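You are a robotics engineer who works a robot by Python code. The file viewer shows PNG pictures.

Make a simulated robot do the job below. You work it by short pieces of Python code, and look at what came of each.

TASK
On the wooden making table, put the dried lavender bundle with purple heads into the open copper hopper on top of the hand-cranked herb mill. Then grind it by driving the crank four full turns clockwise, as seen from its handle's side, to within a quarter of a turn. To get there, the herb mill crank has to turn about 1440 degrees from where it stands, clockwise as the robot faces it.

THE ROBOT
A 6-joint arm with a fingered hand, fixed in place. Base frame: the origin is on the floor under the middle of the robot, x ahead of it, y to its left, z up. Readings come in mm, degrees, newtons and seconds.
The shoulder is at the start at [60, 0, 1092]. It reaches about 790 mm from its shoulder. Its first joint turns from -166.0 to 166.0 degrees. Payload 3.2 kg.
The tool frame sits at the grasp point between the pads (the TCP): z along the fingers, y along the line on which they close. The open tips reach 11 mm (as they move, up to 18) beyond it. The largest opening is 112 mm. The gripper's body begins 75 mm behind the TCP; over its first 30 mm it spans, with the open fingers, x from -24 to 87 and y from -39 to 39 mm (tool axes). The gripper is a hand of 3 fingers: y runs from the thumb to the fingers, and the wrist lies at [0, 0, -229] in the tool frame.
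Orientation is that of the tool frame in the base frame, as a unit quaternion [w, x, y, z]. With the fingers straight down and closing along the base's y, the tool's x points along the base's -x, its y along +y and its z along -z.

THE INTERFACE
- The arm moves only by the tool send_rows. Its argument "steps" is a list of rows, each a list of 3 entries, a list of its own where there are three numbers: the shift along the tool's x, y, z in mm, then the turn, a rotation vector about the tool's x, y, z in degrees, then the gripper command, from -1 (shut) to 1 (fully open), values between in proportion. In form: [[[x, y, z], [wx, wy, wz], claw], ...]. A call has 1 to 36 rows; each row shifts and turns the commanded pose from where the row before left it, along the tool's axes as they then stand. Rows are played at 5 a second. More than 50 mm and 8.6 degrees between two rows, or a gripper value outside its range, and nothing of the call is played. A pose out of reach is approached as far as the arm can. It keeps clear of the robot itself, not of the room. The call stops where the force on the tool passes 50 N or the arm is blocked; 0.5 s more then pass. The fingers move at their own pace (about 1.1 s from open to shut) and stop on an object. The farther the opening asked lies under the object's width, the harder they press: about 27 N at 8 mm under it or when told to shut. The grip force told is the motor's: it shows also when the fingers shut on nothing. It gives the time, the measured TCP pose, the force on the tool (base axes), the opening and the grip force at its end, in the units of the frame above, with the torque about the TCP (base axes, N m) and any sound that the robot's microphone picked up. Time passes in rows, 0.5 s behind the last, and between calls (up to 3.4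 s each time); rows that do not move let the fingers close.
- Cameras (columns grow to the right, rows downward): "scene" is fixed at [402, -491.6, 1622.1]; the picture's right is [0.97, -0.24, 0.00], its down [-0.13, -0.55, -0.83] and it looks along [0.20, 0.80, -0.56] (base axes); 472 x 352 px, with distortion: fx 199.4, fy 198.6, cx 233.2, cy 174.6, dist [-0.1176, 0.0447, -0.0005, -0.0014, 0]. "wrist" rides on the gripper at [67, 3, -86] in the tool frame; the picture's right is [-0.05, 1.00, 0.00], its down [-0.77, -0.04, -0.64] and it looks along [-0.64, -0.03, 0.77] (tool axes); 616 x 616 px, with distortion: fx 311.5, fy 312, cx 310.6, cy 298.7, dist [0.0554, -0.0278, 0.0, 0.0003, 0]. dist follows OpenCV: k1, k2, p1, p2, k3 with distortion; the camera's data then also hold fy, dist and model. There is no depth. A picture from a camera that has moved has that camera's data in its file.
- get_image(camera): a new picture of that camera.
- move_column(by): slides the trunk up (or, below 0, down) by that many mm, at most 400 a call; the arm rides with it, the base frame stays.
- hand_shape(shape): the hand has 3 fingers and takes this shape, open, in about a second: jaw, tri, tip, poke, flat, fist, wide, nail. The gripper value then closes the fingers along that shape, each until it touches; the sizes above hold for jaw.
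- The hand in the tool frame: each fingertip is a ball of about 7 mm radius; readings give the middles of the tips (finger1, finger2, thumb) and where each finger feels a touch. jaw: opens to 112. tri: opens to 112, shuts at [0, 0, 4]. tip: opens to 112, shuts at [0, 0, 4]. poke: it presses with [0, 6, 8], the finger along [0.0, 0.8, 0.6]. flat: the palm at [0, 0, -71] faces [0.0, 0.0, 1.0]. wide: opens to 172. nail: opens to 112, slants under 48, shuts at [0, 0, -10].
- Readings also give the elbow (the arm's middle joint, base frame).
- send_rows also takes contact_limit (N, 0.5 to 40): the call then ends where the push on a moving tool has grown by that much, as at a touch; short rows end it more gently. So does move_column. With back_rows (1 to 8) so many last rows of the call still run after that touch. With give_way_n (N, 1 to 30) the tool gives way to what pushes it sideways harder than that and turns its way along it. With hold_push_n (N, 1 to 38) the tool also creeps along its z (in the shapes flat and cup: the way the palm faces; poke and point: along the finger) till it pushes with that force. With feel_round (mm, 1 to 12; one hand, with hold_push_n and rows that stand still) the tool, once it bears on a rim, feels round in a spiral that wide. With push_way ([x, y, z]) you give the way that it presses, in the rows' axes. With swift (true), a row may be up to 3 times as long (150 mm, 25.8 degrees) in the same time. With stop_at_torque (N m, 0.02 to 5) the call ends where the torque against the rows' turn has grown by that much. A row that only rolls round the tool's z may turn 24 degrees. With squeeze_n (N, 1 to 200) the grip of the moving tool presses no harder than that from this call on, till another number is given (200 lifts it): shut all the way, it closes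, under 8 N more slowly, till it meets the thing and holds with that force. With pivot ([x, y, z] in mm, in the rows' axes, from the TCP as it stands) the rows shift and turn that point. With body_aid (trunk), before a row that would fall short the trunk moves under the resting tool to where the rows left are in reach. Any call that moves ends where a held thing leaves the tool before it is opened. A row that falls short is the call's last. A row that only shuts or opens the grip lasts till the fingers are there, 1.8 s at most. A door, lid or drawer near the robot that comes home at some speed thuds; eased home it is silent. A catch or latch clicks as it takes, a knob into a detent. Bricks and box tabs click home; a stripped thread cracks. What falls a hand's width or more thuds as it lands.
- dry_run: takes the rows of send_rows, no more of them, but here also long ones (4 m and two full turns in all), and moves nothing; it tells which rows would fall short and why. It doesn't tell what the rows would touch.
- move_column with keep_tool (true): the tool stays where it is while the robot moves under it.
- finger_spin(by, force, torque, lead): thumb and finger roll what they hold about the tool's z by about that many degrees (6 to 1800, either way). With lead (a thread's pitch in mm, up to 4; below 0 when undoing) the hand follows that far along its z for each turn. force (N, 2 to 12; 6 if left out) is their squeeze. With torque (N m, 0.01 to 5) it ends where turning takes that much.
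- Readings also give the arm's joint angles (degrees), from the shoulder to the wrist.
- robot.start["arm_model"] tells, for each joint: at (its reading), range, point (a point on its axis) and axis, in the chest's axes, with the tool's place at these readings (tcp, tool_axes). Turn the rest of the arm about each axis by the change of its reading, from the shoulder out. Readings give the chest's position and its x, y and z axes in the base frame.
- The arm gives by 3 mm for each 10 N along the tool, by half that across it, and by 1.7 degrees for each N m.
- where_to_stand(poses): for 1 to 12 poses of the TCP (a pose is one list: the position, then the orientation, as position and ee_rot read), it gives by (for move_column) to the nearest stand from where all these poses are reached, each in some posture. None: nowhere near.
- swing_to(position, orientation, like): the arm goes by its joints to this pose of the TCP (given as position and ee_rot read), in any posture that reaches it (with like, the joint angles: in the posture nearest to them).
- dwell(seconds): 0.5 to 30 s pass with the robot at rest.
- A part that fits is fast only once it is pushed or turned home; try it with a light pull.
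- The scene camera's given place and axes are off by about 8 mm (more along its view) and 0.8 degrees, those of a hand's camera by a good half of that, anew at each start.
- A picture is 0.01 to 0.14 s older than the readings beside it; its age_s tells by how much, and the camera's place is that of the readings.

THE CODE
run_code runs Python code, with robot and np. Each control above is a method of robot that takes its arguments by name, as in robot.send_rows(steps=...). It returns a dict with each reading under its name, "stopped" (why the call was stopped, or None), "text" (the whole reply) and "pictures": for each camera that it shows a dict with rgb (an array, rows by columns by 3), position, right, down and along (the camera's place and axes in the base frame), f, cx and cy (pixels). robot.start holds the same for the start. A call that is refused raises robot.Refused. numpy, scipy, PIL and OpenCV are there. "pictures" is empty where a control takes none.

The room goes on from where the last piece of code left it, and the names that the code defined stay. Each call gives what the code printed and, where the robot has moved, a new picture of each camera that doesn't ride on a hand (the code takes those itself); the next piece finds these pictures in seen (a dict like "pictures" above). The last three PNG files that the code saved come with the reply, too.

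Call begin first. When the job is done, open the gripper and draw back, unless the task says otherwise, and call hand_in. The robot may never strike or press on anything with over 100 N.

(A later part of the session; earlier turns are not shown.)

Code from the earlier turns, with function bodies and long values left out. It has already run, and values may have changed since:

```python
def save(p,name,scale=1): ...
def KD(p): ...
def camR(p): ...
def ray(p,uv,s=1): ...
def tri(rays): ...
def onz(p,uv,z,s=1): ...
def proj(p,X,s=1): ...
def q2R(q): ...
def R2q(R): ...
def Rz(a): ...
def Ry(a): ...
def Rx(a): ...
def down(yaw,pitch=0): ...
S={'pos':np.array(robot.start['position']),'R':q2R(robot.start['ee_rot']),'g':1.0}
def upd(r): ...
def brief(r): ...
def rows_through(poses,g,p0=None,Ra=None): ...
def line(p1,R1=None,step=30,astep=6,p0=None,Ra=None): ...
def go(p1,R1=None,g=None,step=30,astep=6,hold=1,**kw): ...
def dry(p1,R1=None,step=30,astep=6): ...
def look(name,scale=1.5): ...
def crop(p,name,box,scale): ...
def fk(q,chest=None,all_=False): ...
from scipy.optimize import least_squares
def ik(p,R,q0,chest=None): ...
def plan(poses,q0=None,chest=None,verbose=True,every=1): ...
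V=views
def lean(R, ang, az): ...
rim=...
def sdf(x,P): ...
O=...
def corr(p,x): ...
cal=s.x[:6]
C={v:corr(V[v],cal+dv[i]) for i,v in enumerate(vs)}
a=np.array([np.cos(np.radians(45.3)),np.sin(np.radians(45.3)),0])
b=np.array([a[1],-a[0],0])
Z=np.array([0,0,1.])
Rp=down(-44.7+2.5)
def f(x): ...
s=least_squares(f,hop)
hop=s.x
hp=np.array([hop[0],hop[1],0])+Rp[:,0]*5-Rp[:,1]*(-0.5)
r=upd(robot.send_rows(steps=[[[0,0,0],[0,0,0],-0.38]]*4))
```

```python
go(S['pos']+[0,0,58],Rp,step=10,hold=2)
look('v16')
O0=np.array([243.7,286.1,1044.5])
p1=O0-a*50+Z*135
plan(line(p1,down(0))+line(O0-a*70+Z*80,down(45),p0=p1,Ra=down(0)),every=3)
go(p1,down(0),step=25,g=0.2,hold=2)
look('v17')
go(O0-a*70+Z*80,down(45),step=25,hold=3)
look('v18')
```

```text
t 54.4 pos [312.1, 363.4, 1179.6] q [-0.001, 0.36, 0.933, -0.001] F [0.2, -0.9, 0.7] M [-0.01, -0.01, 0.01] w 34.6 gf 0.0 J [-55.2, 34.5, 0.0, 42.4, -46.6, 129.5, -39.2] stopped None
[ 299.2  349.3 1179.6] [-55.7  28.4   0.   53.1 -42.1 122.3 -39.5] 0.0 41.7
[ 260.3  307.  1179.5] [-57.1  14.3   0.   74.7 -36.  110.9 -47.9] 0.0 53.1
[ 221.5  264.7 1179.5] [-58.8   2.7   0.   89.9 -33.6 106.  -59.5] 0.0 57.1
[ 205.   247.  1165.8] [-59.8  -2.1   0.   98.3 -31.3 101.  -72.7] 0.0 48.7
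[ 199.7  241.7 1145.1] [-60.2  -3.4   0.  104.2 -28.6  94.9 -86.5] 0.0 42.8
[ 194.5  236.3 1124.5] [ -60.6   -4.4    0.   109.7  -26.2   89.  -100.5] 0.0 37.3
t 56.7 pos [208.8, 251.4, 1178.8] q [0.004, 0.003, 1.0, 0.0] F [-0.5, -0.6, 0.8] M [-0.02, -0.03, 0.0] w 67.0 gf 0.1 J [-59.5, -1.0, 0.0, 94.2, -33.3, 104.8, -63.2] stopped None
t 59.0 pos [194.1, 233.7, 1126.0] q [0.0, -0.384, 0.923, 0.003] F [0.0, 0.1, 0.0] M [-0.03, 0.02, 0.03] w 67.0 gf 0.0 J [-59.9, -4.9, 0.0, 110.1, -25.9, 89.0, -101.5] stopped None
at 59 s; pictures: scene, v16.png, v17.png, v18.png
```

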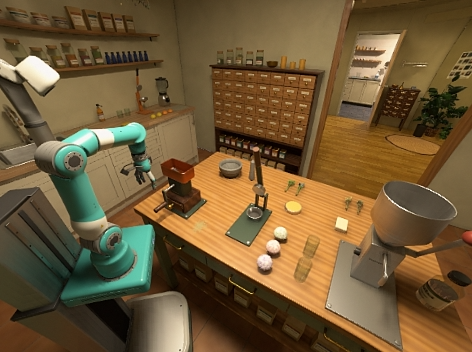

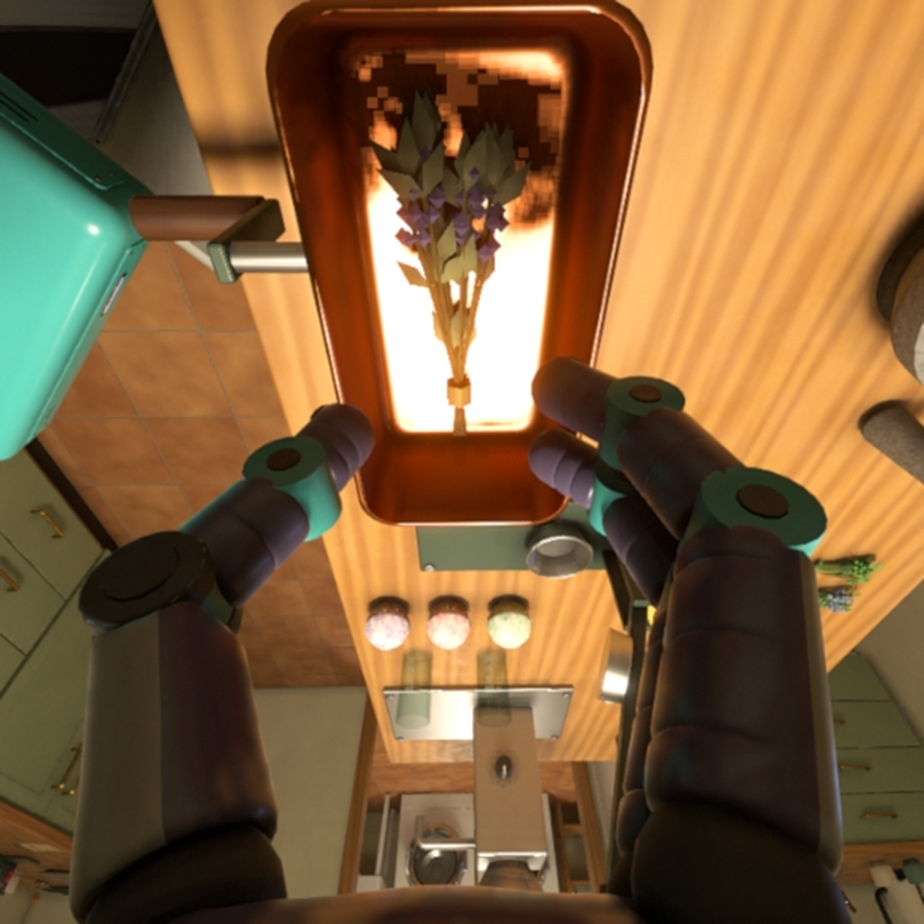

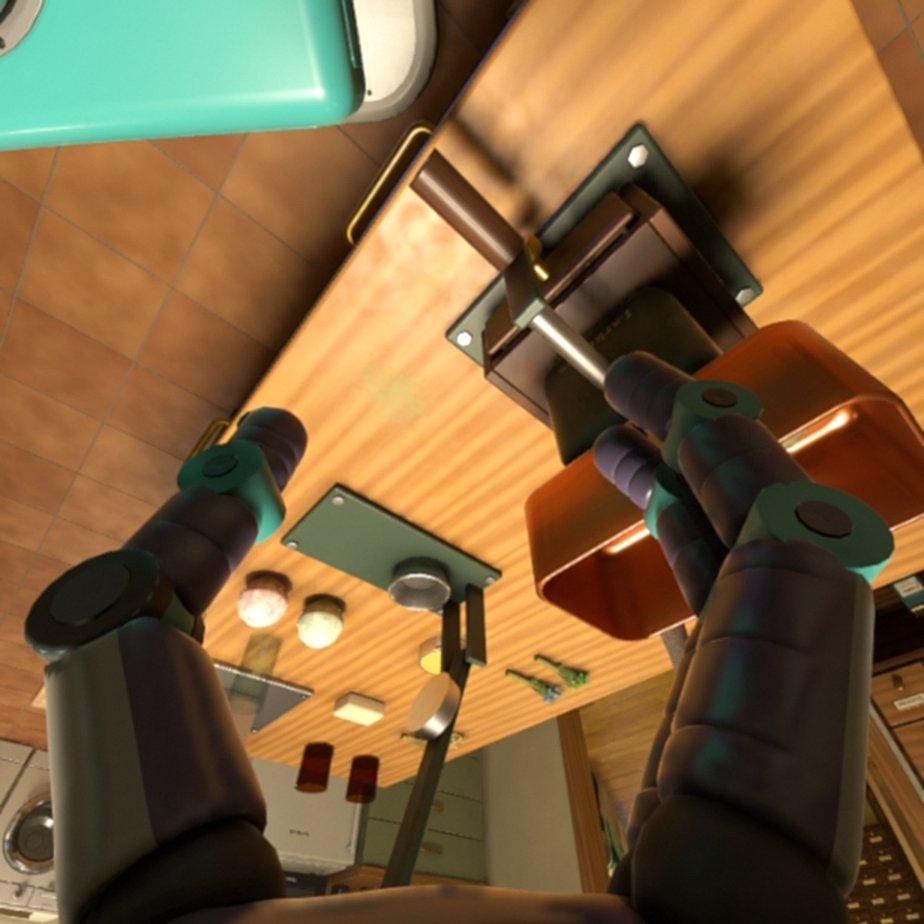

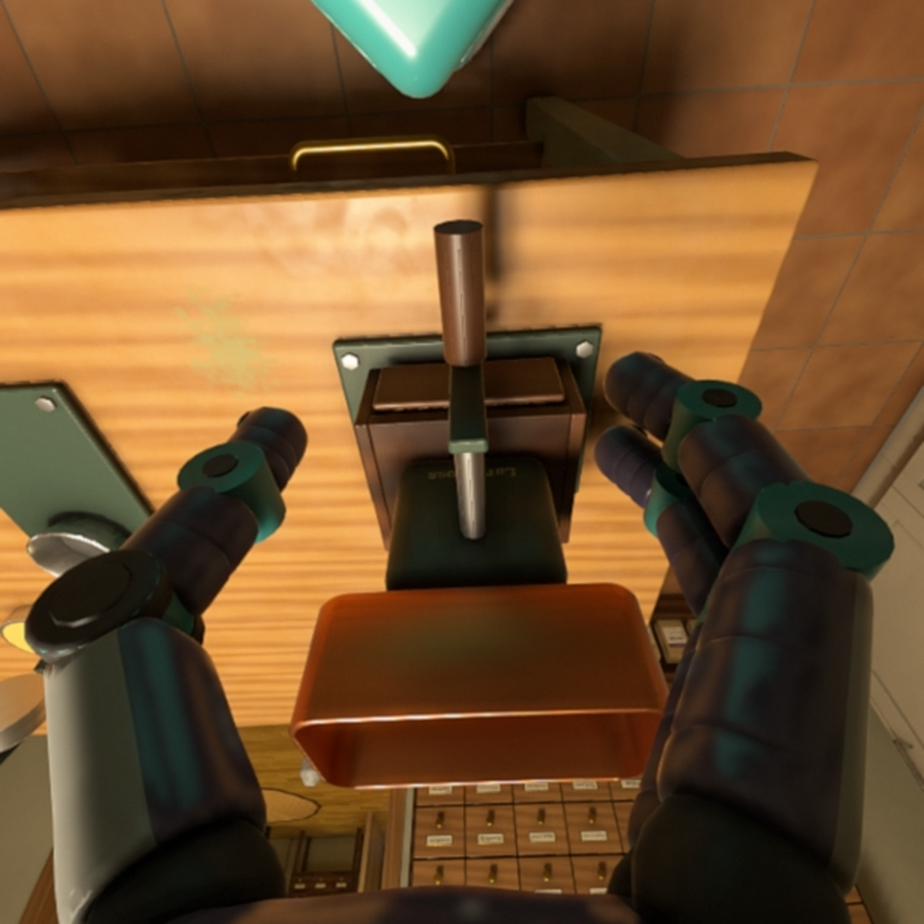

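```python
p2=O0-a*95+Z*(-15)
p3=O0-a*70-b*80+Z*0
plan(line(p2,down(45))+line(p3,down(-10),p0=p2,Ra=down(45)),every=3)
go(p2,down(45),step=20,hold=3)
look('v19',2)
go(p3,down(-10),step=20,hold=3)
look('v20',2)
```

```text
[ 189.8  229.9 1101.9] [-60.7  -5.3   0.  115.6 -23.4  82.4 -98.2] 0.0 31.4
[ 176.9  218.6 1029.5] [-62.2  -2.8   0.  130.  -16.7  61.9 -89.5] 0.0 17.0
[ 165.1  240.8 1034. ] [-66.7  -0.5   0.  126.3 -17.2  63.5 -69. ] 0.0 20.7
[ 153.3  263.  1038.5] [-70.7   2.    0.  122.3 -17.8  65.3 -49.1] 0.0 24.7
[ 141.5  285.2 1043. ] [-74.3   4.8   0.  117.8 -18.5  67.4 -29.7] 0.0 29.2
[ 137.6  292.6 1044.5] [-75.4   5.8   0.  116.2 -18.7  68.1 -23.3] 0.0 30.8
t 60.7 pos [178.6, 218.0, 1026.7] q [0.0, -0.384, 0.923, 0.003] F [0.3, 0.7, 0.1] M [0.0, 0.03, 0.03] w 67.0 gf 0.0 J [-61.4, -2.6, 0.0, 130.3, -16.1, 61.0, -90.4] stopped None
t 63.4 pos [136.6, 294.3, 1044.7] q [0.002, 0.088, 0.996, -0.005] F [0.4, 0.1, -0.9] M [0.02, -0.03, 0.03] w 67.0 gf 0.0 J [-75.7, 6.3, 0.0, 115.3, -19.5, 69.3, -23.2] stopped None
at 63 s; pictures: scene, v19.png, v20.png
```

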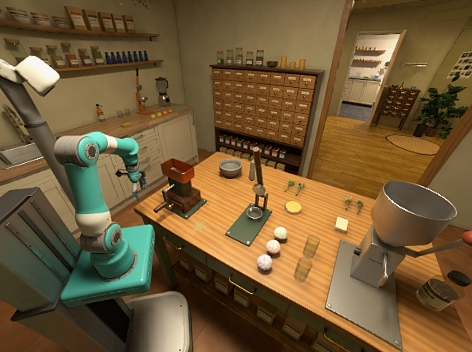

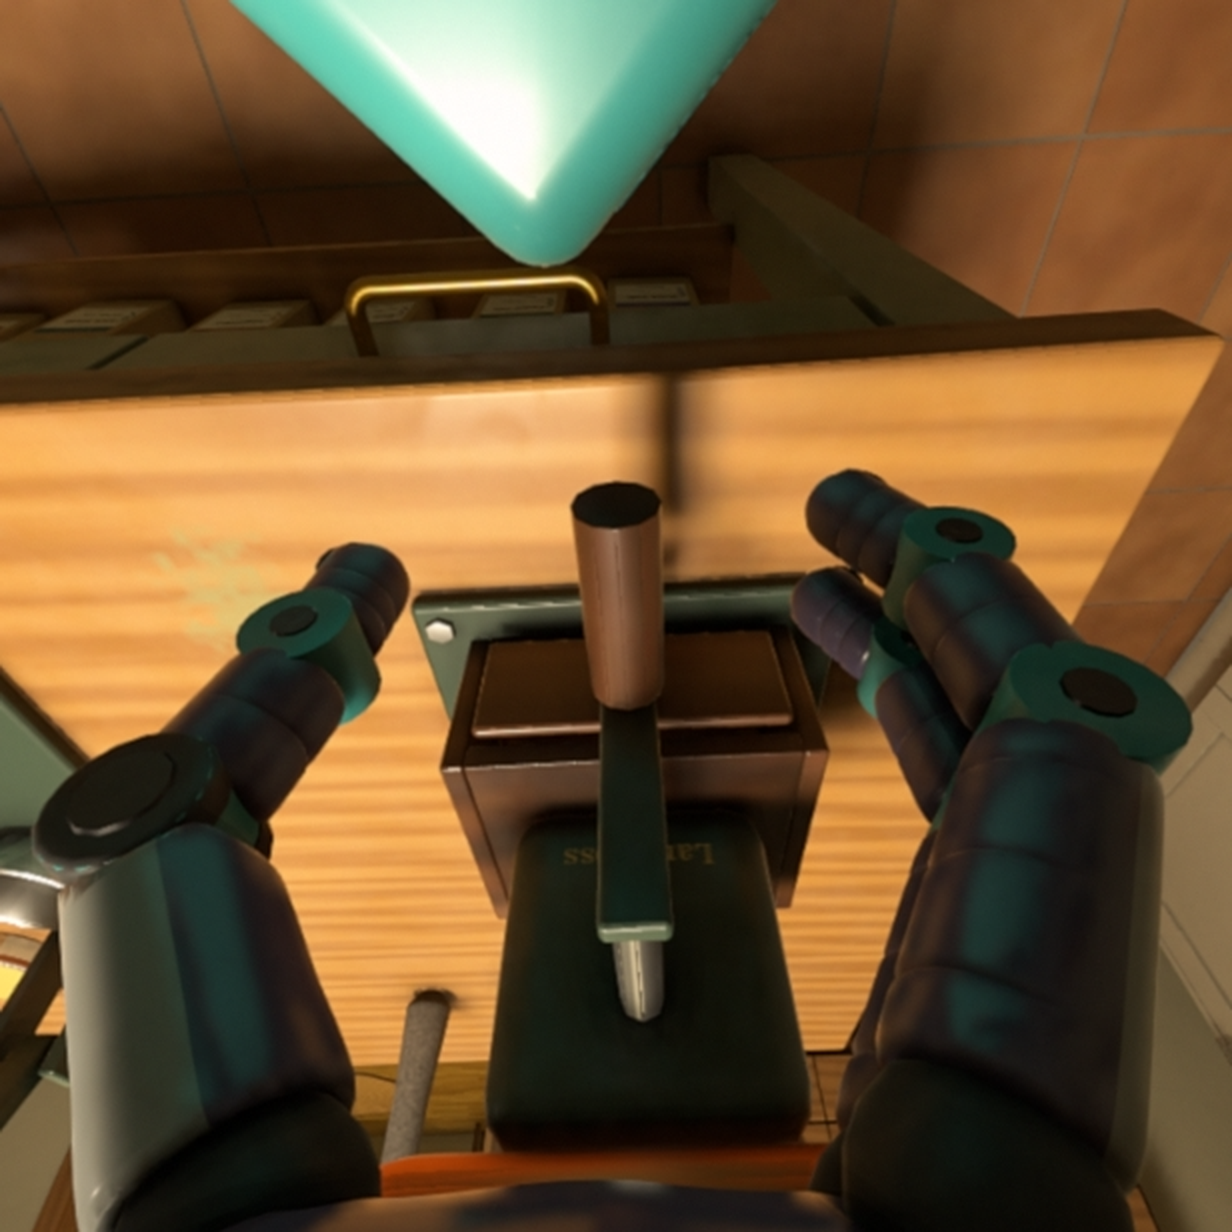

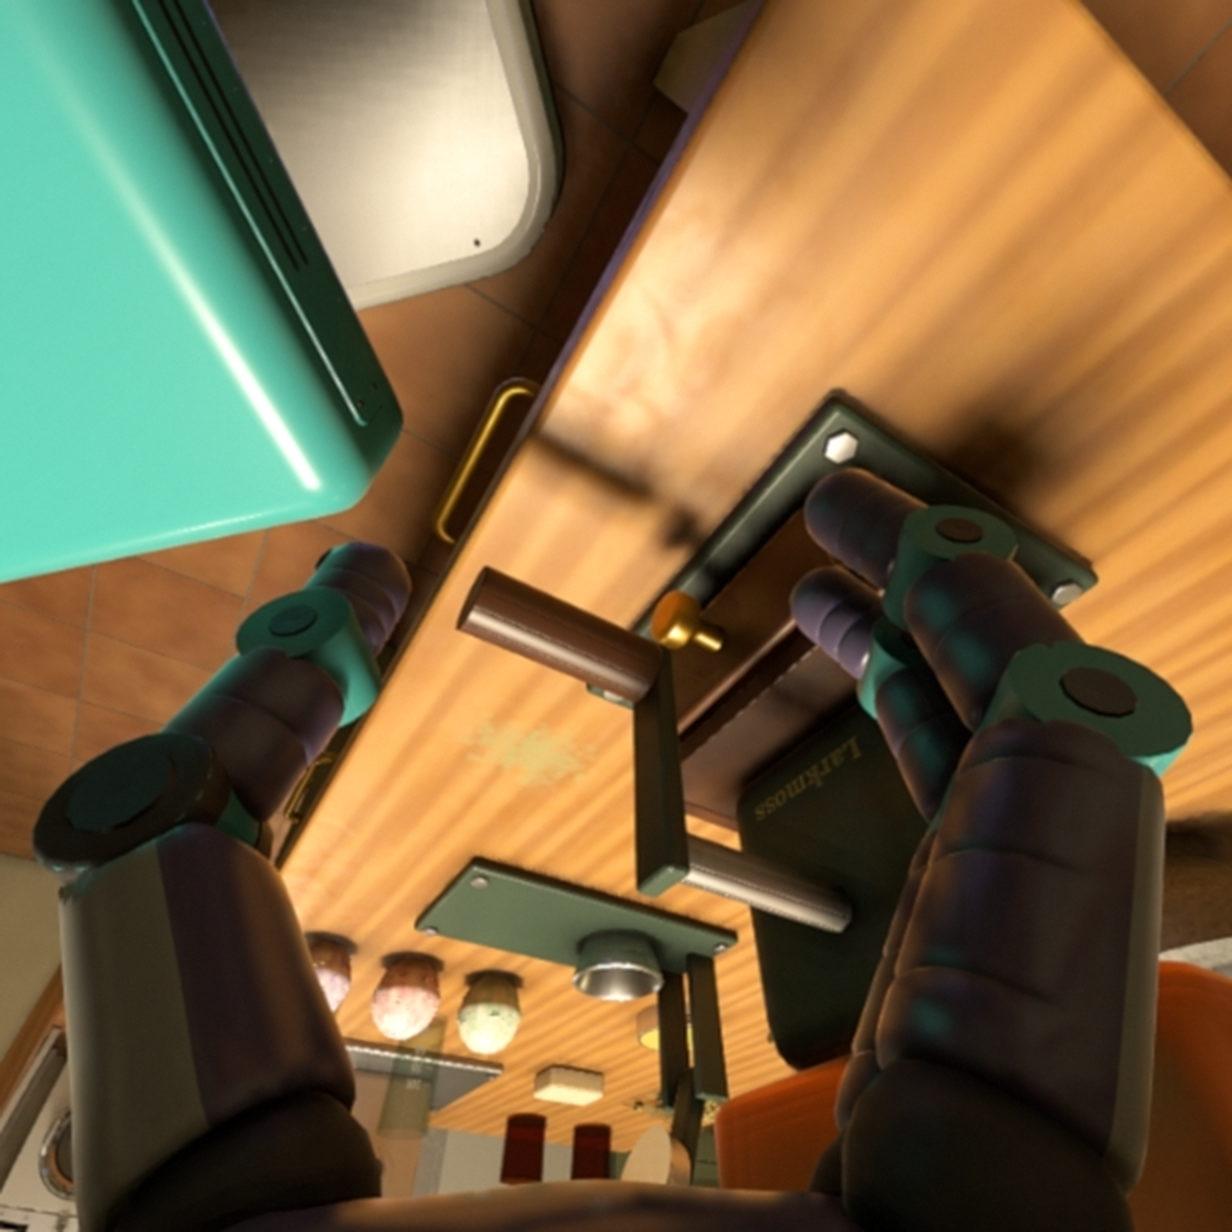

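```python
k2=0.75
def s2(uv): return ((uv[0]+.5)*k2-.5,(uv[1]+.5)*k2-.5)
add={'v17':{'A':(338,501),'B':(293,544),'C':(490,579),'FR':(464,339),'FL':(638,154),'BL':(744,296)},
'v18':{'A':(45,404),'FR':(349,361),'FL':(584,349),'corner':(818,162)},
'v19':{'FR':s2((440,630)),'corner':s2((1226,336))},
'v20':{'FL':s2((841,447)),'BL':s2((1065,594)),'A':s2((479,882)),'B':s2((431,930)),'C':s2((720,946))},
'v16':{'B':(428,567)},'v8':{'A':(463,518),'B':(404,607),'stem':(465,415),'tie':(463,376)},'v9':{'A':(465,637),'B':(393,720),'stem':(467,529),'tie':(466,490)},
'v10':{'A':(470,714),'B':(391,787),'C':(869,786),'stem':(471,609),'tie':(469,574)}}
O['hend']={'v19':s2((617,505)),'v20':s2((472,597)),'v18':(459,228),'v17':(423,168)}
for v,dd in add.items():
    for k,uv in dd.items(): O[k][v]=uv
hs={'v19':[s2(u) for u in [(572,510),(593,690),(661,505),(663,690)]],'v20':[s2(u) for u in [(487,567),(660,645),(457,628),(630,699)]],
'v18':[(434,230),(444,357),(483,228),(486,356)],'v17':[(436,150),(522,236),(411,186),(500,270)],'v16':[(140,197),(258,196),(145,240),(225,240)]}
ss={'v19':[s2(u) for u in [(614,945),(625,1005),(662,945),(662,1005)]],'v20':[s2(u) for u in [(692,838),(843,896),(688,882),(835,931)]],
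'v18':[(454,455),(460,530),(483,455),(485,530)],'v17':[(548,307),(605,357),(533,330),(598,386)],'v16':[(235,242),(300,242),(235,272),(305,272)]}
names=[k for k in O if k!='ball3']
vs=sorted({v for k in names for v in O[k]})
X0=np.array([tri([ray(corr(V[v],cal),uv,1.5) for v,uv in O[k].items()])[0] for k in names])
nv=len(vs)
def cyl(Cc,D,P,ax,r):
    out=[]
    for v in D:
        for uv in D[v]:
            o,d=ray(Cc[v],uv,1.5);n=np.cross(d,ax);n/=np.linalg.norm(n);out.append(abs((P-o)@n)-r)
    return np.array(out)
def unpack(x):
    dv=x[13:13+6*nv].reshape(-1,6);Cc={v:corr(V[v],x[:6]+dv[i]) for i,v in enumerate(vs)};X=x[13+6*nv:].reshape(-1,3);return dv,Cc,X
def f(x):
    dv,Cc,X=unpack(x);yaw,sb,sz,sr,hb,hz,hr=x[6:13]
    ax=Rz(yaw)[:,0];bx=-Rz(yaw)[:,1]
    return np.r_[np.concatenate([proj(Cc[v],X[i],1.5)[0]-uv for i,k in enumerate(names) for v,uv in O[k].items()])/0.9,x[:3]/3,x[3:6]/0.4,(dv/np.array([.7,.7,.7,.2,.2,.2])).ravel(),
       cyl(Cc,hs,O0+bx*hb+Z*hz,ax,hr)/0.4,cyl(Cc,ss,O0+bx*sb+Z*sz,ax,sr)/0.4]
x0=np.r_[cal,45,0,0,6,0,-70,11,np.zeros(6*nv),X0.ravel()]
s=least_squares(f,x0);sd=np.sqrt(np.diag(np.linalg.inv(s.jac.T@s.jac)))
print('cal',s.x[:6].round(2).tolist(),sd[:6].round(2).tolist(),s.fun.std(),np.abs(s.fun).max())
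print('yaw,sb,sz,sr,hb,hz,hr',s.x[6:13].round(2).tolist(),sd[6:13].round(2).tolist())
dv,Cc,X=unpack(s.x);C.update(Cc);cal=s.x[:6];crk=s.x[6:13]
for k,x in zip(names,X):print(k,x)
PX=dict(zip(names,X))
e=PX['FL']-PX['FR'];print('plate yaw',np.degrees(np.arctan2(e[1],e[0]))-90);e=PX['BL']-PX['FL'];print(np.degrees(np.arctan2(e[1],e[0])))
print('hend along',(PX['hend']-O0)@a)
print('arm top',(tri([ray(C['v19'],(635,932),2),ray(C['v20'],(664,880),2),ray(C['v18'],(468,447),1.5),ray(C['v17'],(528,315),1.5)])[0]-O0)@np.array([a,b,Z]).T)
print('handle root',(tri([ray(C['v19'],(628,690),2),ray(C['v20'],(647,672),2),ray(C['v18'],(465,357),1.5),ray(C['v17'],(511,253),1.5)])[0]-O0)@np.array([a,b,Z]).T)
print('platform corner',tri([ray(C['v19'],(532,200),2),ray(C['v20'],(318,487),2),ray(C['v18'],(410,55),1.5)]))
```

```text
cal [2.64, -0.17, 2.06, -0.17, 0.18, 0.42] [0.74, 1.41, 1.9, 0.13, 0.12, 0.15] 0.7224050999855106 3.6893231537756943
yaw,sb,sz,sr,hb,hz,hr [45.24, -0.21, -5.18, 6.33, -0.37, -72.42, 11.27] [0.22, 0.75, 2.23, 0.09, 0.77, 2.29, 0.1]
A [515.5  94.8 897.6]
B [590.   21.  896.7]
C [679.8 260.9 897.1]
FR [327.8 247.  898.4]
FL [203.9 369.3 899.3]
BL [305.5 471.2 898.2]
corner [ 37.5 384.6 883. ]
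stem [449.3 120.3 892.9]
tie [424.9 128.7 897.6]
hend [190.  233.  972.6]
plate yaw 45.36445631693121
45.05852328538369
hend along -75.52976217576271
arm top [-3.6  0.   3. ]
handle root [ -8.2  -0.9 -70.7]
platform corner (array([159.6, 177.2, 930.6]), array([0.8, 0.9, 0.8]))
at 63 s; pictures: none, as the robot has not moved
```

```python
yawm=45.2;a=Rz(yawm)[:,0];b=-Rz(yawm)[:,1]
Rc=down(yawm);rad=67.2
Cc0=O0-a*48-b*0.3;Cc0[2]=1038.0
go(Cc0-Z*5,Rc,step=20,g=0.0,hold=2)
go(Cc0-Z*35,Rc,step=10,hold=2)
r=go(Cc0-Z*(rad-1),Rc,step=4,hold=2,contact_limit=4);print(r['text'])
look('v21')
crop(robot.get_image(camera='scene')['pictures']['scene'],'sc.png',(110,120,230,240),7)
```

```text
t 65.9 pos [208.5, 251.7, 1032.8] q [0.001, -0.385, 0.923, 0.0] F [0.7, 0.8, 0.0] M [0.02, 0.01, -0.02] w 56.1 gf 0.1 J [-59.4, 4.9, 0.0, 120.0, -17.7, 64.6, -93.3] stopped None
t 67.0 pos [209.5, 252.0, 1005.5] q [0.0, -0.383, 0.924, -0.001] F [0.1, -0.5, -0.3] M [0.0, 0.0, 0.01] w 56.1 gf 0.1 J [-59.3, 8.0, 0.0, 123.2, -15.4, 57.0, -90.9] stopped None
t 69.4 pos [210.6, 253.2, 971.4] q [-0.003, -0.383, 0.924, 0.002] F [-0.4, 0.4, -0.2] M [0.01, 0.03, -0.01] w 56.1 gf 0.1 J [-59.0, 12.5, 0.0, 126.1, -12.2, 48.3, -89.1] stopped None
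time_s: 69.4
position: [210.6, 253.2, 971.4]
ee_rot: [-0.003, -0.383, 0.924, 0.002]
ft_force: [-0.4, 0.4, -0.2]
mean force: [0.1, -0.09, -0.3]
moment: [0.01, 0.03, -0.01]
width: 56.1
grip_force: 0.1
shape: jaw
fingertips: [[9.6, 34.4, 5.1], [-9.8, 35.0, 5.2], [0.3, -36.5, 2.4]]
joint angles: [-59.0, 12.5, 0.0, 126.1, -12.2, 48.3, -89.1]
elbow: [110.3, 83.0, 1371.5]
joints allow a turn about the tool's z of: [260.0, -80.0]
trunk travel left (down, up): [-575.0, 15.0]
chest position: [0.9, -0.4, 1092.0]
chest axes: [[1.0, 0.0, 0.0001], [0.0, 1.0, -0.0001], [-0.0001, 0.0001, 1.0]]
at 69 s; pictures: scene, v21.png, sc.png
```

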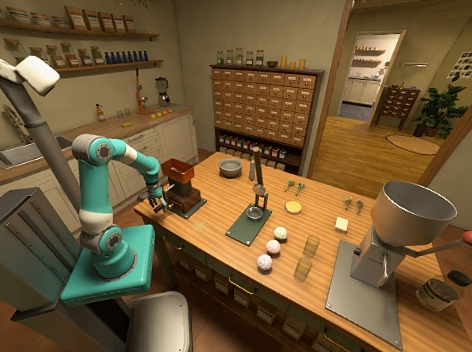

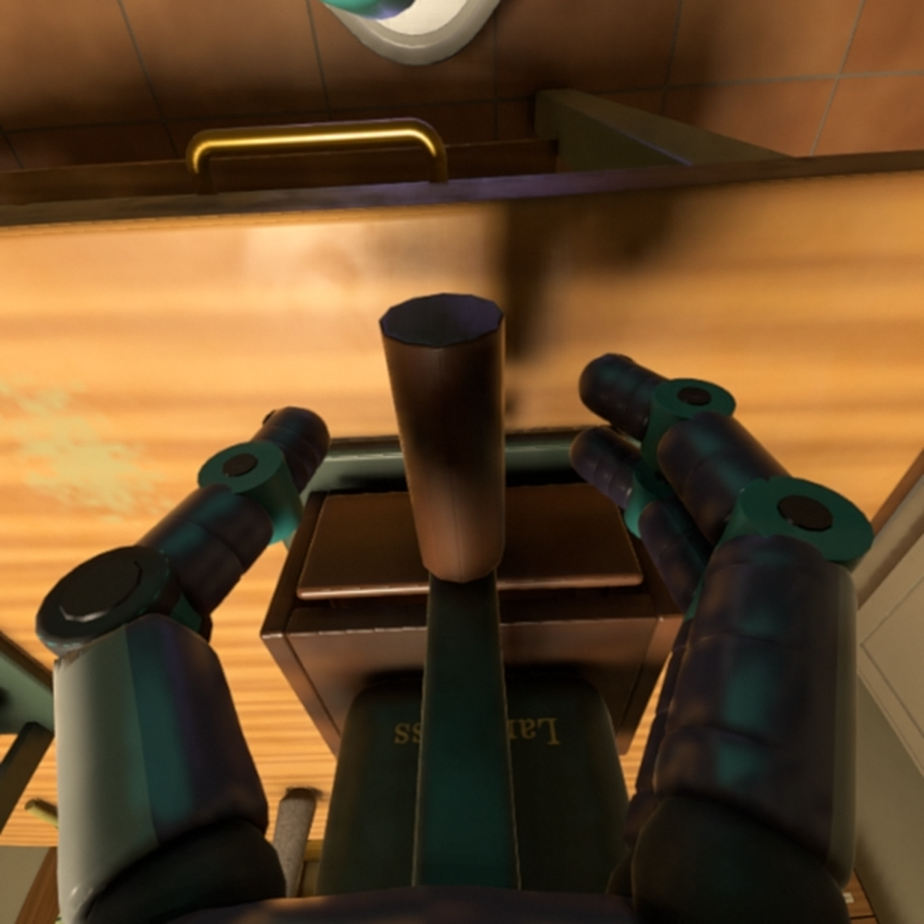

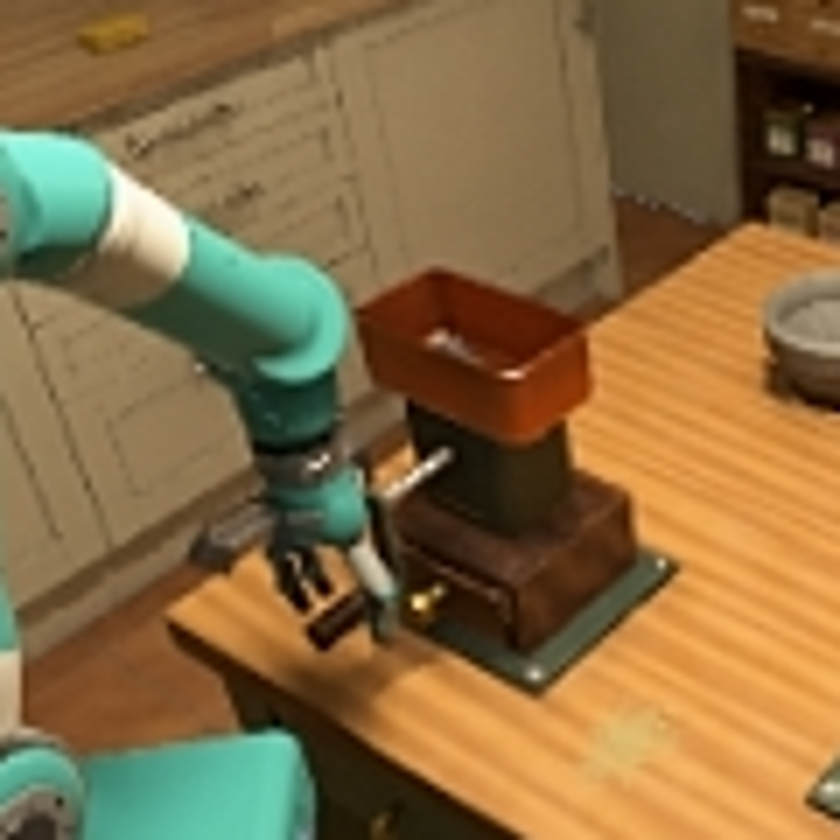

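```python
c=corr(V['v21'],cal)
sol=least_squares(lambda x:cyl({'v':c},{'v':[(380,323),(420,560),(504,316),(504,560)]},Cc0+b*x[0]+Z*x[1],a,11.27),[0,-67]);print(sol.x,sol.fun,1038+sol.x[1])
print('end',tri([ray(c,(442,320),1.5),ray(C['v20'],(472,597),2)]))
S['g']=-1
r=upd(robot.send_rows(steps=[[[0,0,0],[0,0,0],-1]]*4,squeeze_n=16));print(r['text'])
look('v22')
```

```text
[  1.  -62.3] [-0.3  0.3  0.  -0. ] 975.7439007591828
end (array([191.4, 232.3, 970.9]), array([0.2, 0.2]))
time_s: 71.6
position: [210.5, 253.3, 971.0]
ee_rot: [-0.003, -0.383, 0.924, 0.002]
ft_force: [-0.9, -0.2, 0.5]
mean force: [-0.2, 0.27, 0.27]
moment: [0.02, 0.0, -0.03]
width: 19.1
grip_force: 15.9
shape: jaw
fingertips: [[9.5, 16.3, 4.0], [-9.7, 15.8, 4.6], [0.4, -16.6, 3.1]]
touch: [[9.7, 12.3, 4.1], [-9.7, 12.0, 4.2], [0.5, -11.6, 2.9]]
joint angles: [-59.0, 12.5, 0.0, 126.2, -12.1, 48.2, -89.1]
elbow: [110.3, 83.0, 1371.5]
joints allow a turn about the tool's z of: [260.0, -80.0]
trunk travel left (down, up): [-575.0, 15.0]
chest position: [0.9, -0.2, 1092.0]
chest axes: [[1.0, 0.0, 0.0001], [0.0, 1.0, -0.0002], [-0.0001, 0.0002, 1.0]]
at 72 s; pictures: scene, v22.png
```

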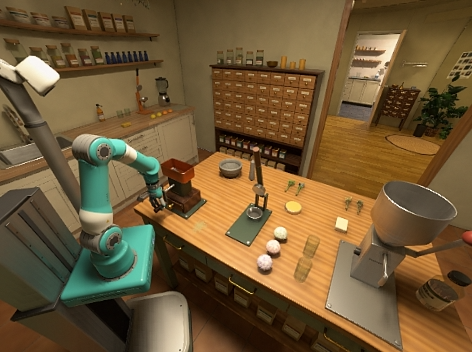

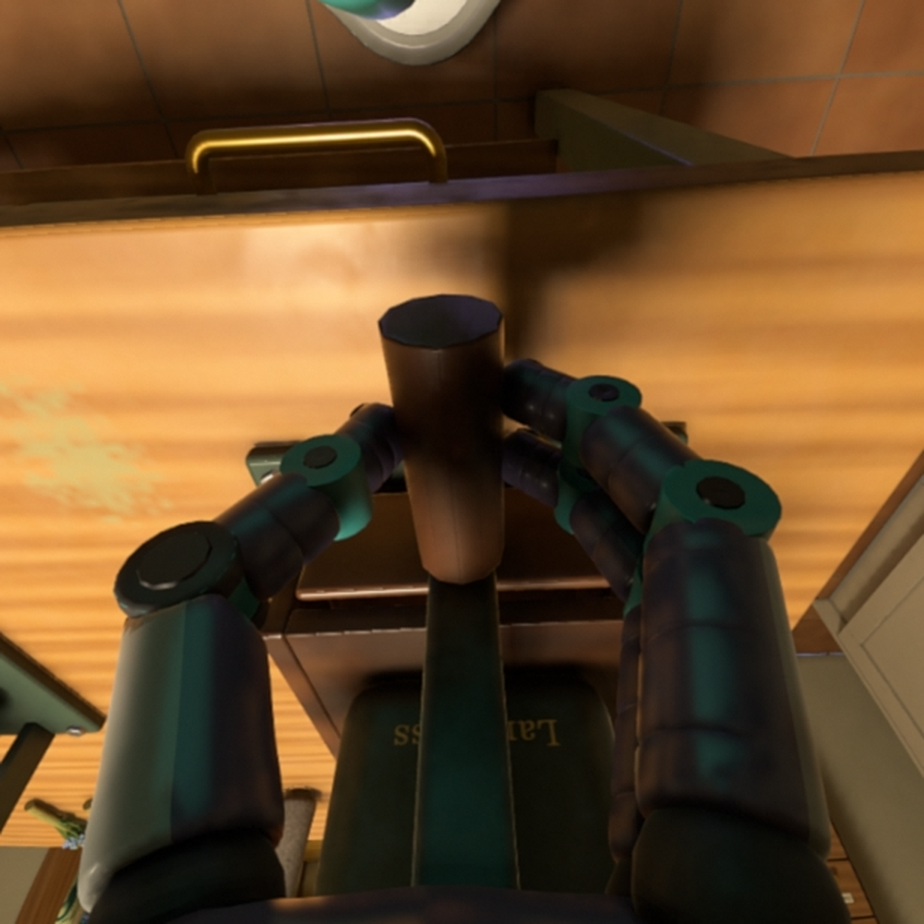

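```python
rad=68.0
S['th']=0.0;start_pos=S['pos'].copy();ctr=start_pos+Z*rad;log=[]
def crank(dth,step=5,hold=2,show=True,**kw):
    n=int(np.ceil(abs(dth)/step));th=np.radians(S['th']+np.linspace(0,dth,n+1))
    P=np.c_[0*th,rad*np.sin(th),rad*np.cos(th)]
    rows=[[[float(v) for v in d],[0,0,0],-1] for d in np.diff(P,axis=0)]+[[[0,0,0],[0,0,0],-1]]*hold
    r=upd(robot.send_rows(steps=rows,**kw))
    if not r['stopped']: S['th']+=dth
    d=S['pos']-ctr;ang=np.degrees(np.arctan2(-d@b,-d@Z));t=np.radians(ang)
    er=-b*np.sin(t)-Z*np.cos(t);et=-b*np.cos(t)+Z*np.sin(t);F=np.array(r.get('mean force',r['ft_force']))
    print('cmd %.0f meas %.1f r %.1f ax %.1f | F tan %.1f rad %.1f ax %.1f | Ma %.2f | w %.1f gf %.1f'%(S['th'],ang%360,np.hypot(d@b,d@Z),d@a,F@et,F@er,F@a,np.array(r['moment'])@a,r['width'],r['grip_force']),r.get('touch'),r['stopped'],[l for l in r['text'].split('\n') if 'sound' in l or 'reach' in l or 'hear' in l])
    log.append((S['th'],S['pos'].copy(),F));return r
r=crank(10,step=3,contact_limit=25)
if not r['stopped']: r=crank(20,step=4,contact_limit=25)
print(r['text'])
look('v23')
```

```text
cmd 10 meas 8.2 r 68.8 ax -0.2 | F tan -3.3 rad 1.8 ax 0.4 | Ma 0.06 | w 18.2 gf 16.2 [[10.0, 9.9, 3.1], [-10.5, 9.9, 4.8], [0.0, -13.5, 3.5]] None []
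cmd 30 meas 29.2 r 67.9 ax 0.3 | F tan -5.3 rad -1.7 ax 0.6 | Ma 0.12 | w 19.1 gf 16.2 [[10.2, 8.9, 3.8], [-10.4, 8.6, 4.1], [-0.1, -15.3, 3.5]] None []
time_s: 74.6
position: [187.2, 276.9, 979.7]
ee_rot: [-0.004, -0.383, 0.924, 0.003]
ft_force: [5.1, -1.9, -0.1]
mean force: [4.29, -3.41, -1.11]
moment: [0.09, 0.08, -0.03]
width: 19.1
grip_force: 16.2
shape: jaw
fingertips: [[9.7, 13.2, 2.7], [-9.9, 12.7, 2.2], [0.3, -18.6, 4.0]]
touch: [[10.2, 8.9, 3.8], [-10.4, 8.6, 4.1], [-0.1, -15.3, 3.5]]
joint angles: [-64.9, 12.8, 0.0, 123.3, -12.8, 51.3, -84.2]
elbow: [100.9, 89.1, 1373.0]
joints allow a turn about the tool's z of: [250.0, -90.0]
trunk travel left (down, up): [-575.0, 15.0]
chest position: [0.8, -0.7, 1091.6]
chest axes: [[1.0, -0.0001, -0.0005], [0.0001, 1.0, 0.0002], [0.0005, -0.0002, 1.0]]
at 75 s; pictures: scene, v23.png
```

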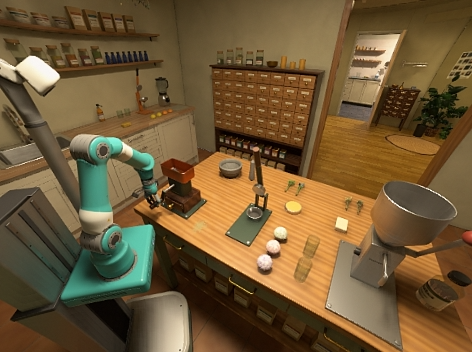

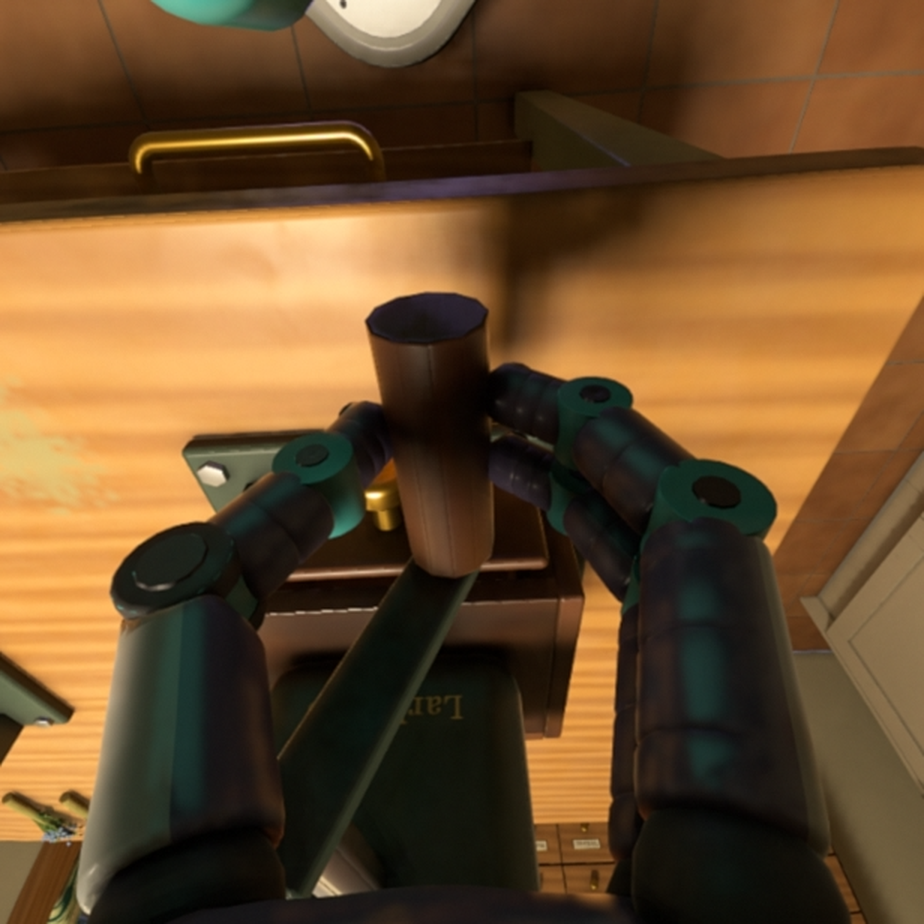

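```python
for i in range(4):
    r=crank(15,step=4,contact_limit=25);print('   ',r['fingertips'])
    if r['stopped'] or r['width']<15: break
look('v24')
```

```text
cmd 45 meas 43.1 r 66.7 ax -0.5 | F tan -4.3 rad -7.3 ax 1.3 | Ma 0.06 | w 18.4 gf 15.8 [[10.0, 7.3, 4.7], [-9.9, 8.7, 5.4], [0.4, -15.0, 5.5]] None []
    [[9.7, 13.2, 2.7], [-10.0, 13.5, 4.0], [0.3, -18.6, 4.0]]
cmd 45 meas 60.8 r 63.3 ax -0.8 | F tan 0.9 rad -8.5 ax -0.1 | Ma -0.06 | w 16.7 gf 5.0 [None, None, [-1.2, -14.1, 9.5]] stopped in row 6: the held thing left the tool; the commanded pose is now the measured one []
    [[10.3, 10.9, 3.1], [-10.0, 10.0, 3.2], [0.1, -15.1, 1.8]]
at 79 s; pictures: scene, v24.png
```

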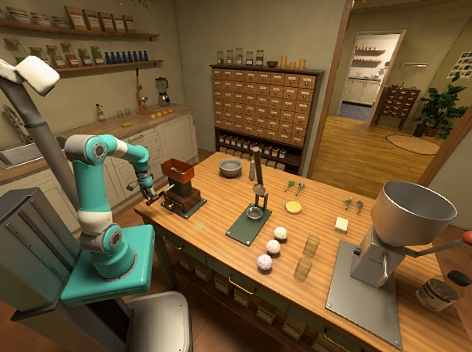

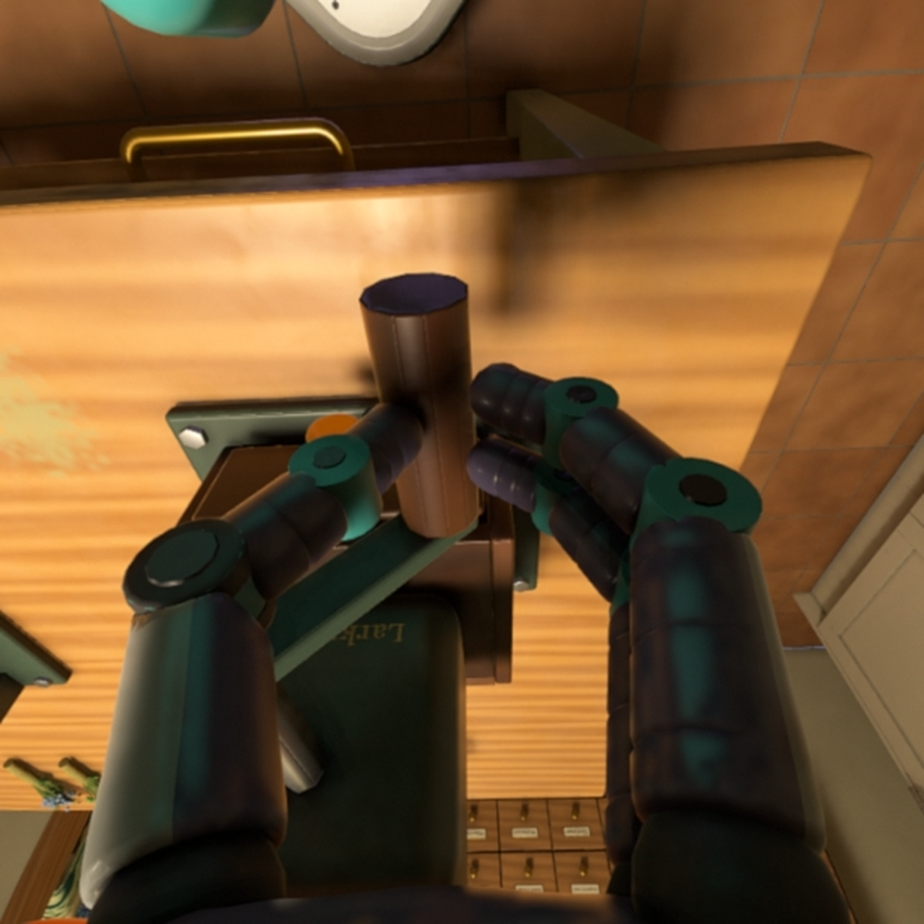

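```python
S['g']=0.0
r=upd(robot.send_rows(steps=[[[0,0,0],[0,0,0],0.0]]*4));brief(r)
look('v25')
crop(V['v22'],'e0.png',(235,180,350,250),8)
crop(V['v25'],'e1.png',(220,165,335,235),8)
```

```text
t 83.0 pos [171.2, 291.3, 1008.6] q [-0.001, -0.383, 0.924, -0.003] F [-0.4, 0.9, -0.1] M [0.01, 0.01, -0.02] w 55.9 gf 0.0 J [-69.2, 10.8, 0.0, 118.4, -16.1, 59.6, -81.8] stopped None
at 83 s; pictures: scene, v25.png, e0.png, e1.png
```

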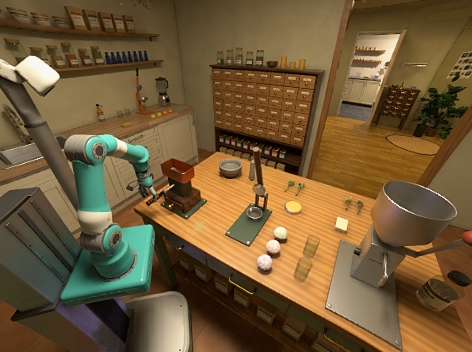

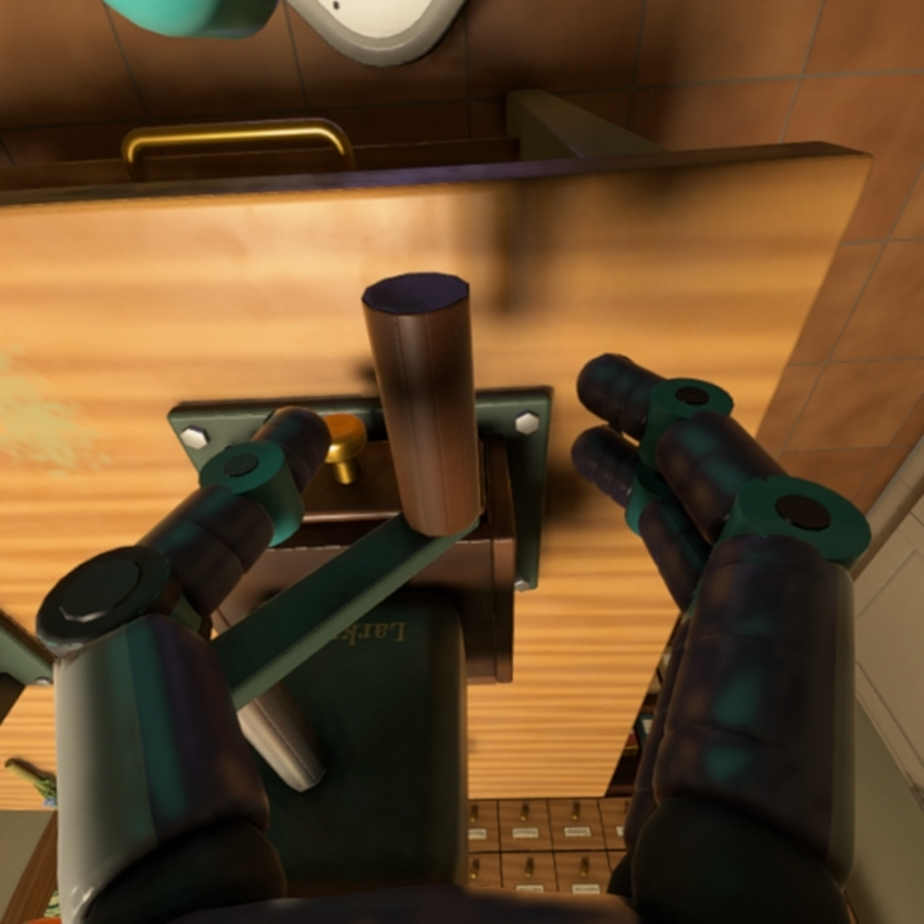

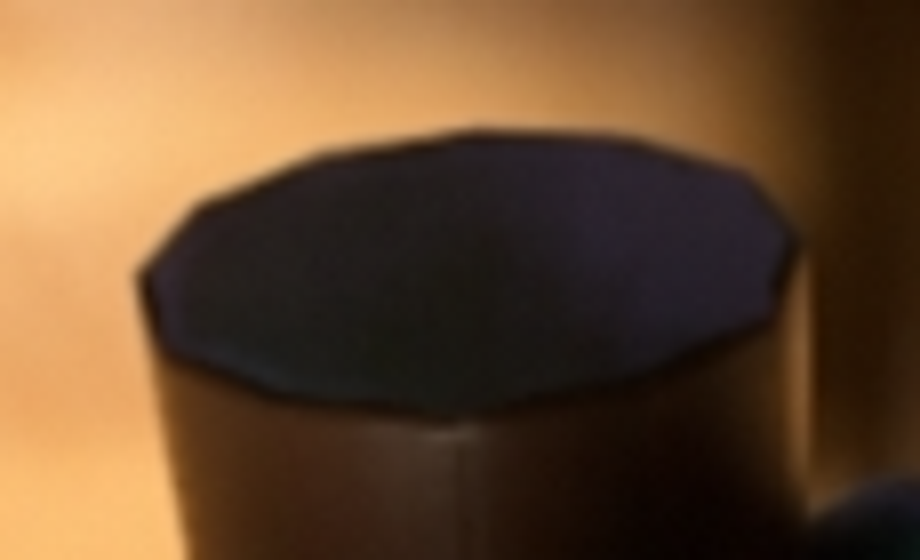

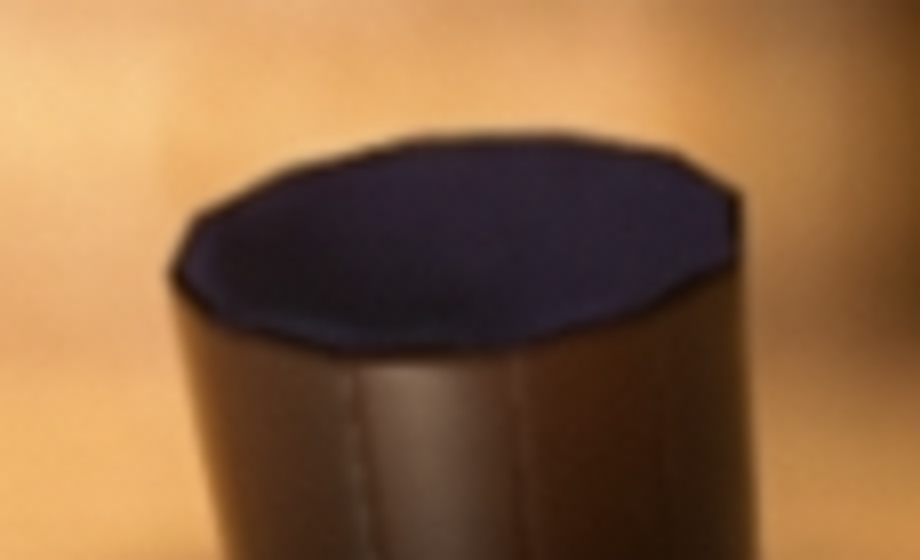

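```python
def onplane(p,uv,aa,s=1.5):
    o,d=ray(p,uv,s);t=(aa-(o-O0)@a)/(d@a);return o+d*t
def hpos(v,uv_root=None,uv_end=None):
    c=corr(V[v],cal);out=[]
    if uv_end is not None: X=onplane(c,uv_end,-75.3);out.append(np.array([(X-O0)@b,X[2]]))
    if uv_root is not None: X=onplane(c,uv_root,-8.2);out.append(np.array([(X-O0)@b,X[2]]))
    return out
print(hpos('v22',(463,560),(441,322)),hpos('v23',(452,555),(427,318)),hpos('v25',(443,516),(416,293)))
c=corr(V['v25'],cal)
print('shaft',least_squares(lambda x:cyl({'v':c},{'v':[(278,686),(326,768),(240,733),(297,788)]},O0+b*x[0]+Z*x[1],a,6.33),[0,-5]).x)
print('tcp',(S['pos']-O0)@b,S['pos'][2])
```

```text
[array([  0.8, 972.4]), array([  0.5, 976.2])] [array([-28.6, 979.3]), array([-28.6, 983.6])] [array([-49. , 996.9]), array([-49.1, 998.6])]
shaft [  8.1 -11.3]
tcp -55.10797629070845 1008.6
at 83 s; pictures: none, as the robot has not moved
```

```python
def W(bb,z,aa=-48): 
    p=O0+a*aa+b*bb;p[2]=z;return p
go(W(-49.5,1005),Rc,step=4,hold=1)
r=go(W(-49.5,959),Rc,step=4,hold=1,contact_limit=4)
look('v26')
if not r['stopped']:
    S['g']=-1
    r=upd(robot.send_rows(steps=[[[0,0,0],[0,0,0],-1]]*4,squeeze_n=200));print(r['text'])
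    look('v27')
    crop(robot.get_image(camera='scene')['pictures']['scene'],'sc.png',(110,130,220,240),7)
```

```text
t 83.8 pos [173.1, 288.2, 1003.6] q [-0.002, -0.383, 0.924, 0.004] F [-0.3, 0.4, 0.5] M [0.04, 0.03, 0.0] w 55.9 gf 0.2 J [-68.3, 10.6, 0.0, 119.8, -14.7, 57.6, -82.6] stopped None
t 86.6 pos [174.0, 286.7, 959.0] q [-0.001, -0.385, 0.923, -0.002] F [-0.7, 0.1, 0.3] M [-0.02, 0.01, 0.0] w 55.9 gf 0.0 J [-68.3, 16.4, 0.0, 123.6, -12.4, 46.7, -79.0] stopped None
time_s: 89.7
position: [173.9, 286.8, 959.1]
ee_rot: [-0.001, -0.385, 0.923, -0.002]
ft_force: [-0.4, 0.2, -0.1]
mean force: [0.24, 0.0, -0.28]
moment: [-0.03, -0.04, 0.01]
width: 0.0
grip_force: 27.0
shape: jaw
fingertips: [[10.4, -8.8, -1.0], [-9.5, -7.9, -1.5], [0.4, 8.2, -3.5]]
joint angles: [-68.3, 16.4, 0.0, 123.6, -12.3, 46.7, -79.0]
elbow: [101.9, 109.8, 1366.7]
joints allow a turn about the tool's z of: [250.0, -90.0]
trunk travel left (down, up): [-575.0, 15.0]
chest position: [0.3, -1.2, 1092.5]
chest axes: [[1.0, 0.0, 0.0001], [0.0, 1.0, -0.0002], [-0.0001, 0.0002, 1.0]]
at 90 s; pictures: scene, v26.png, v27.png, sc.png
```

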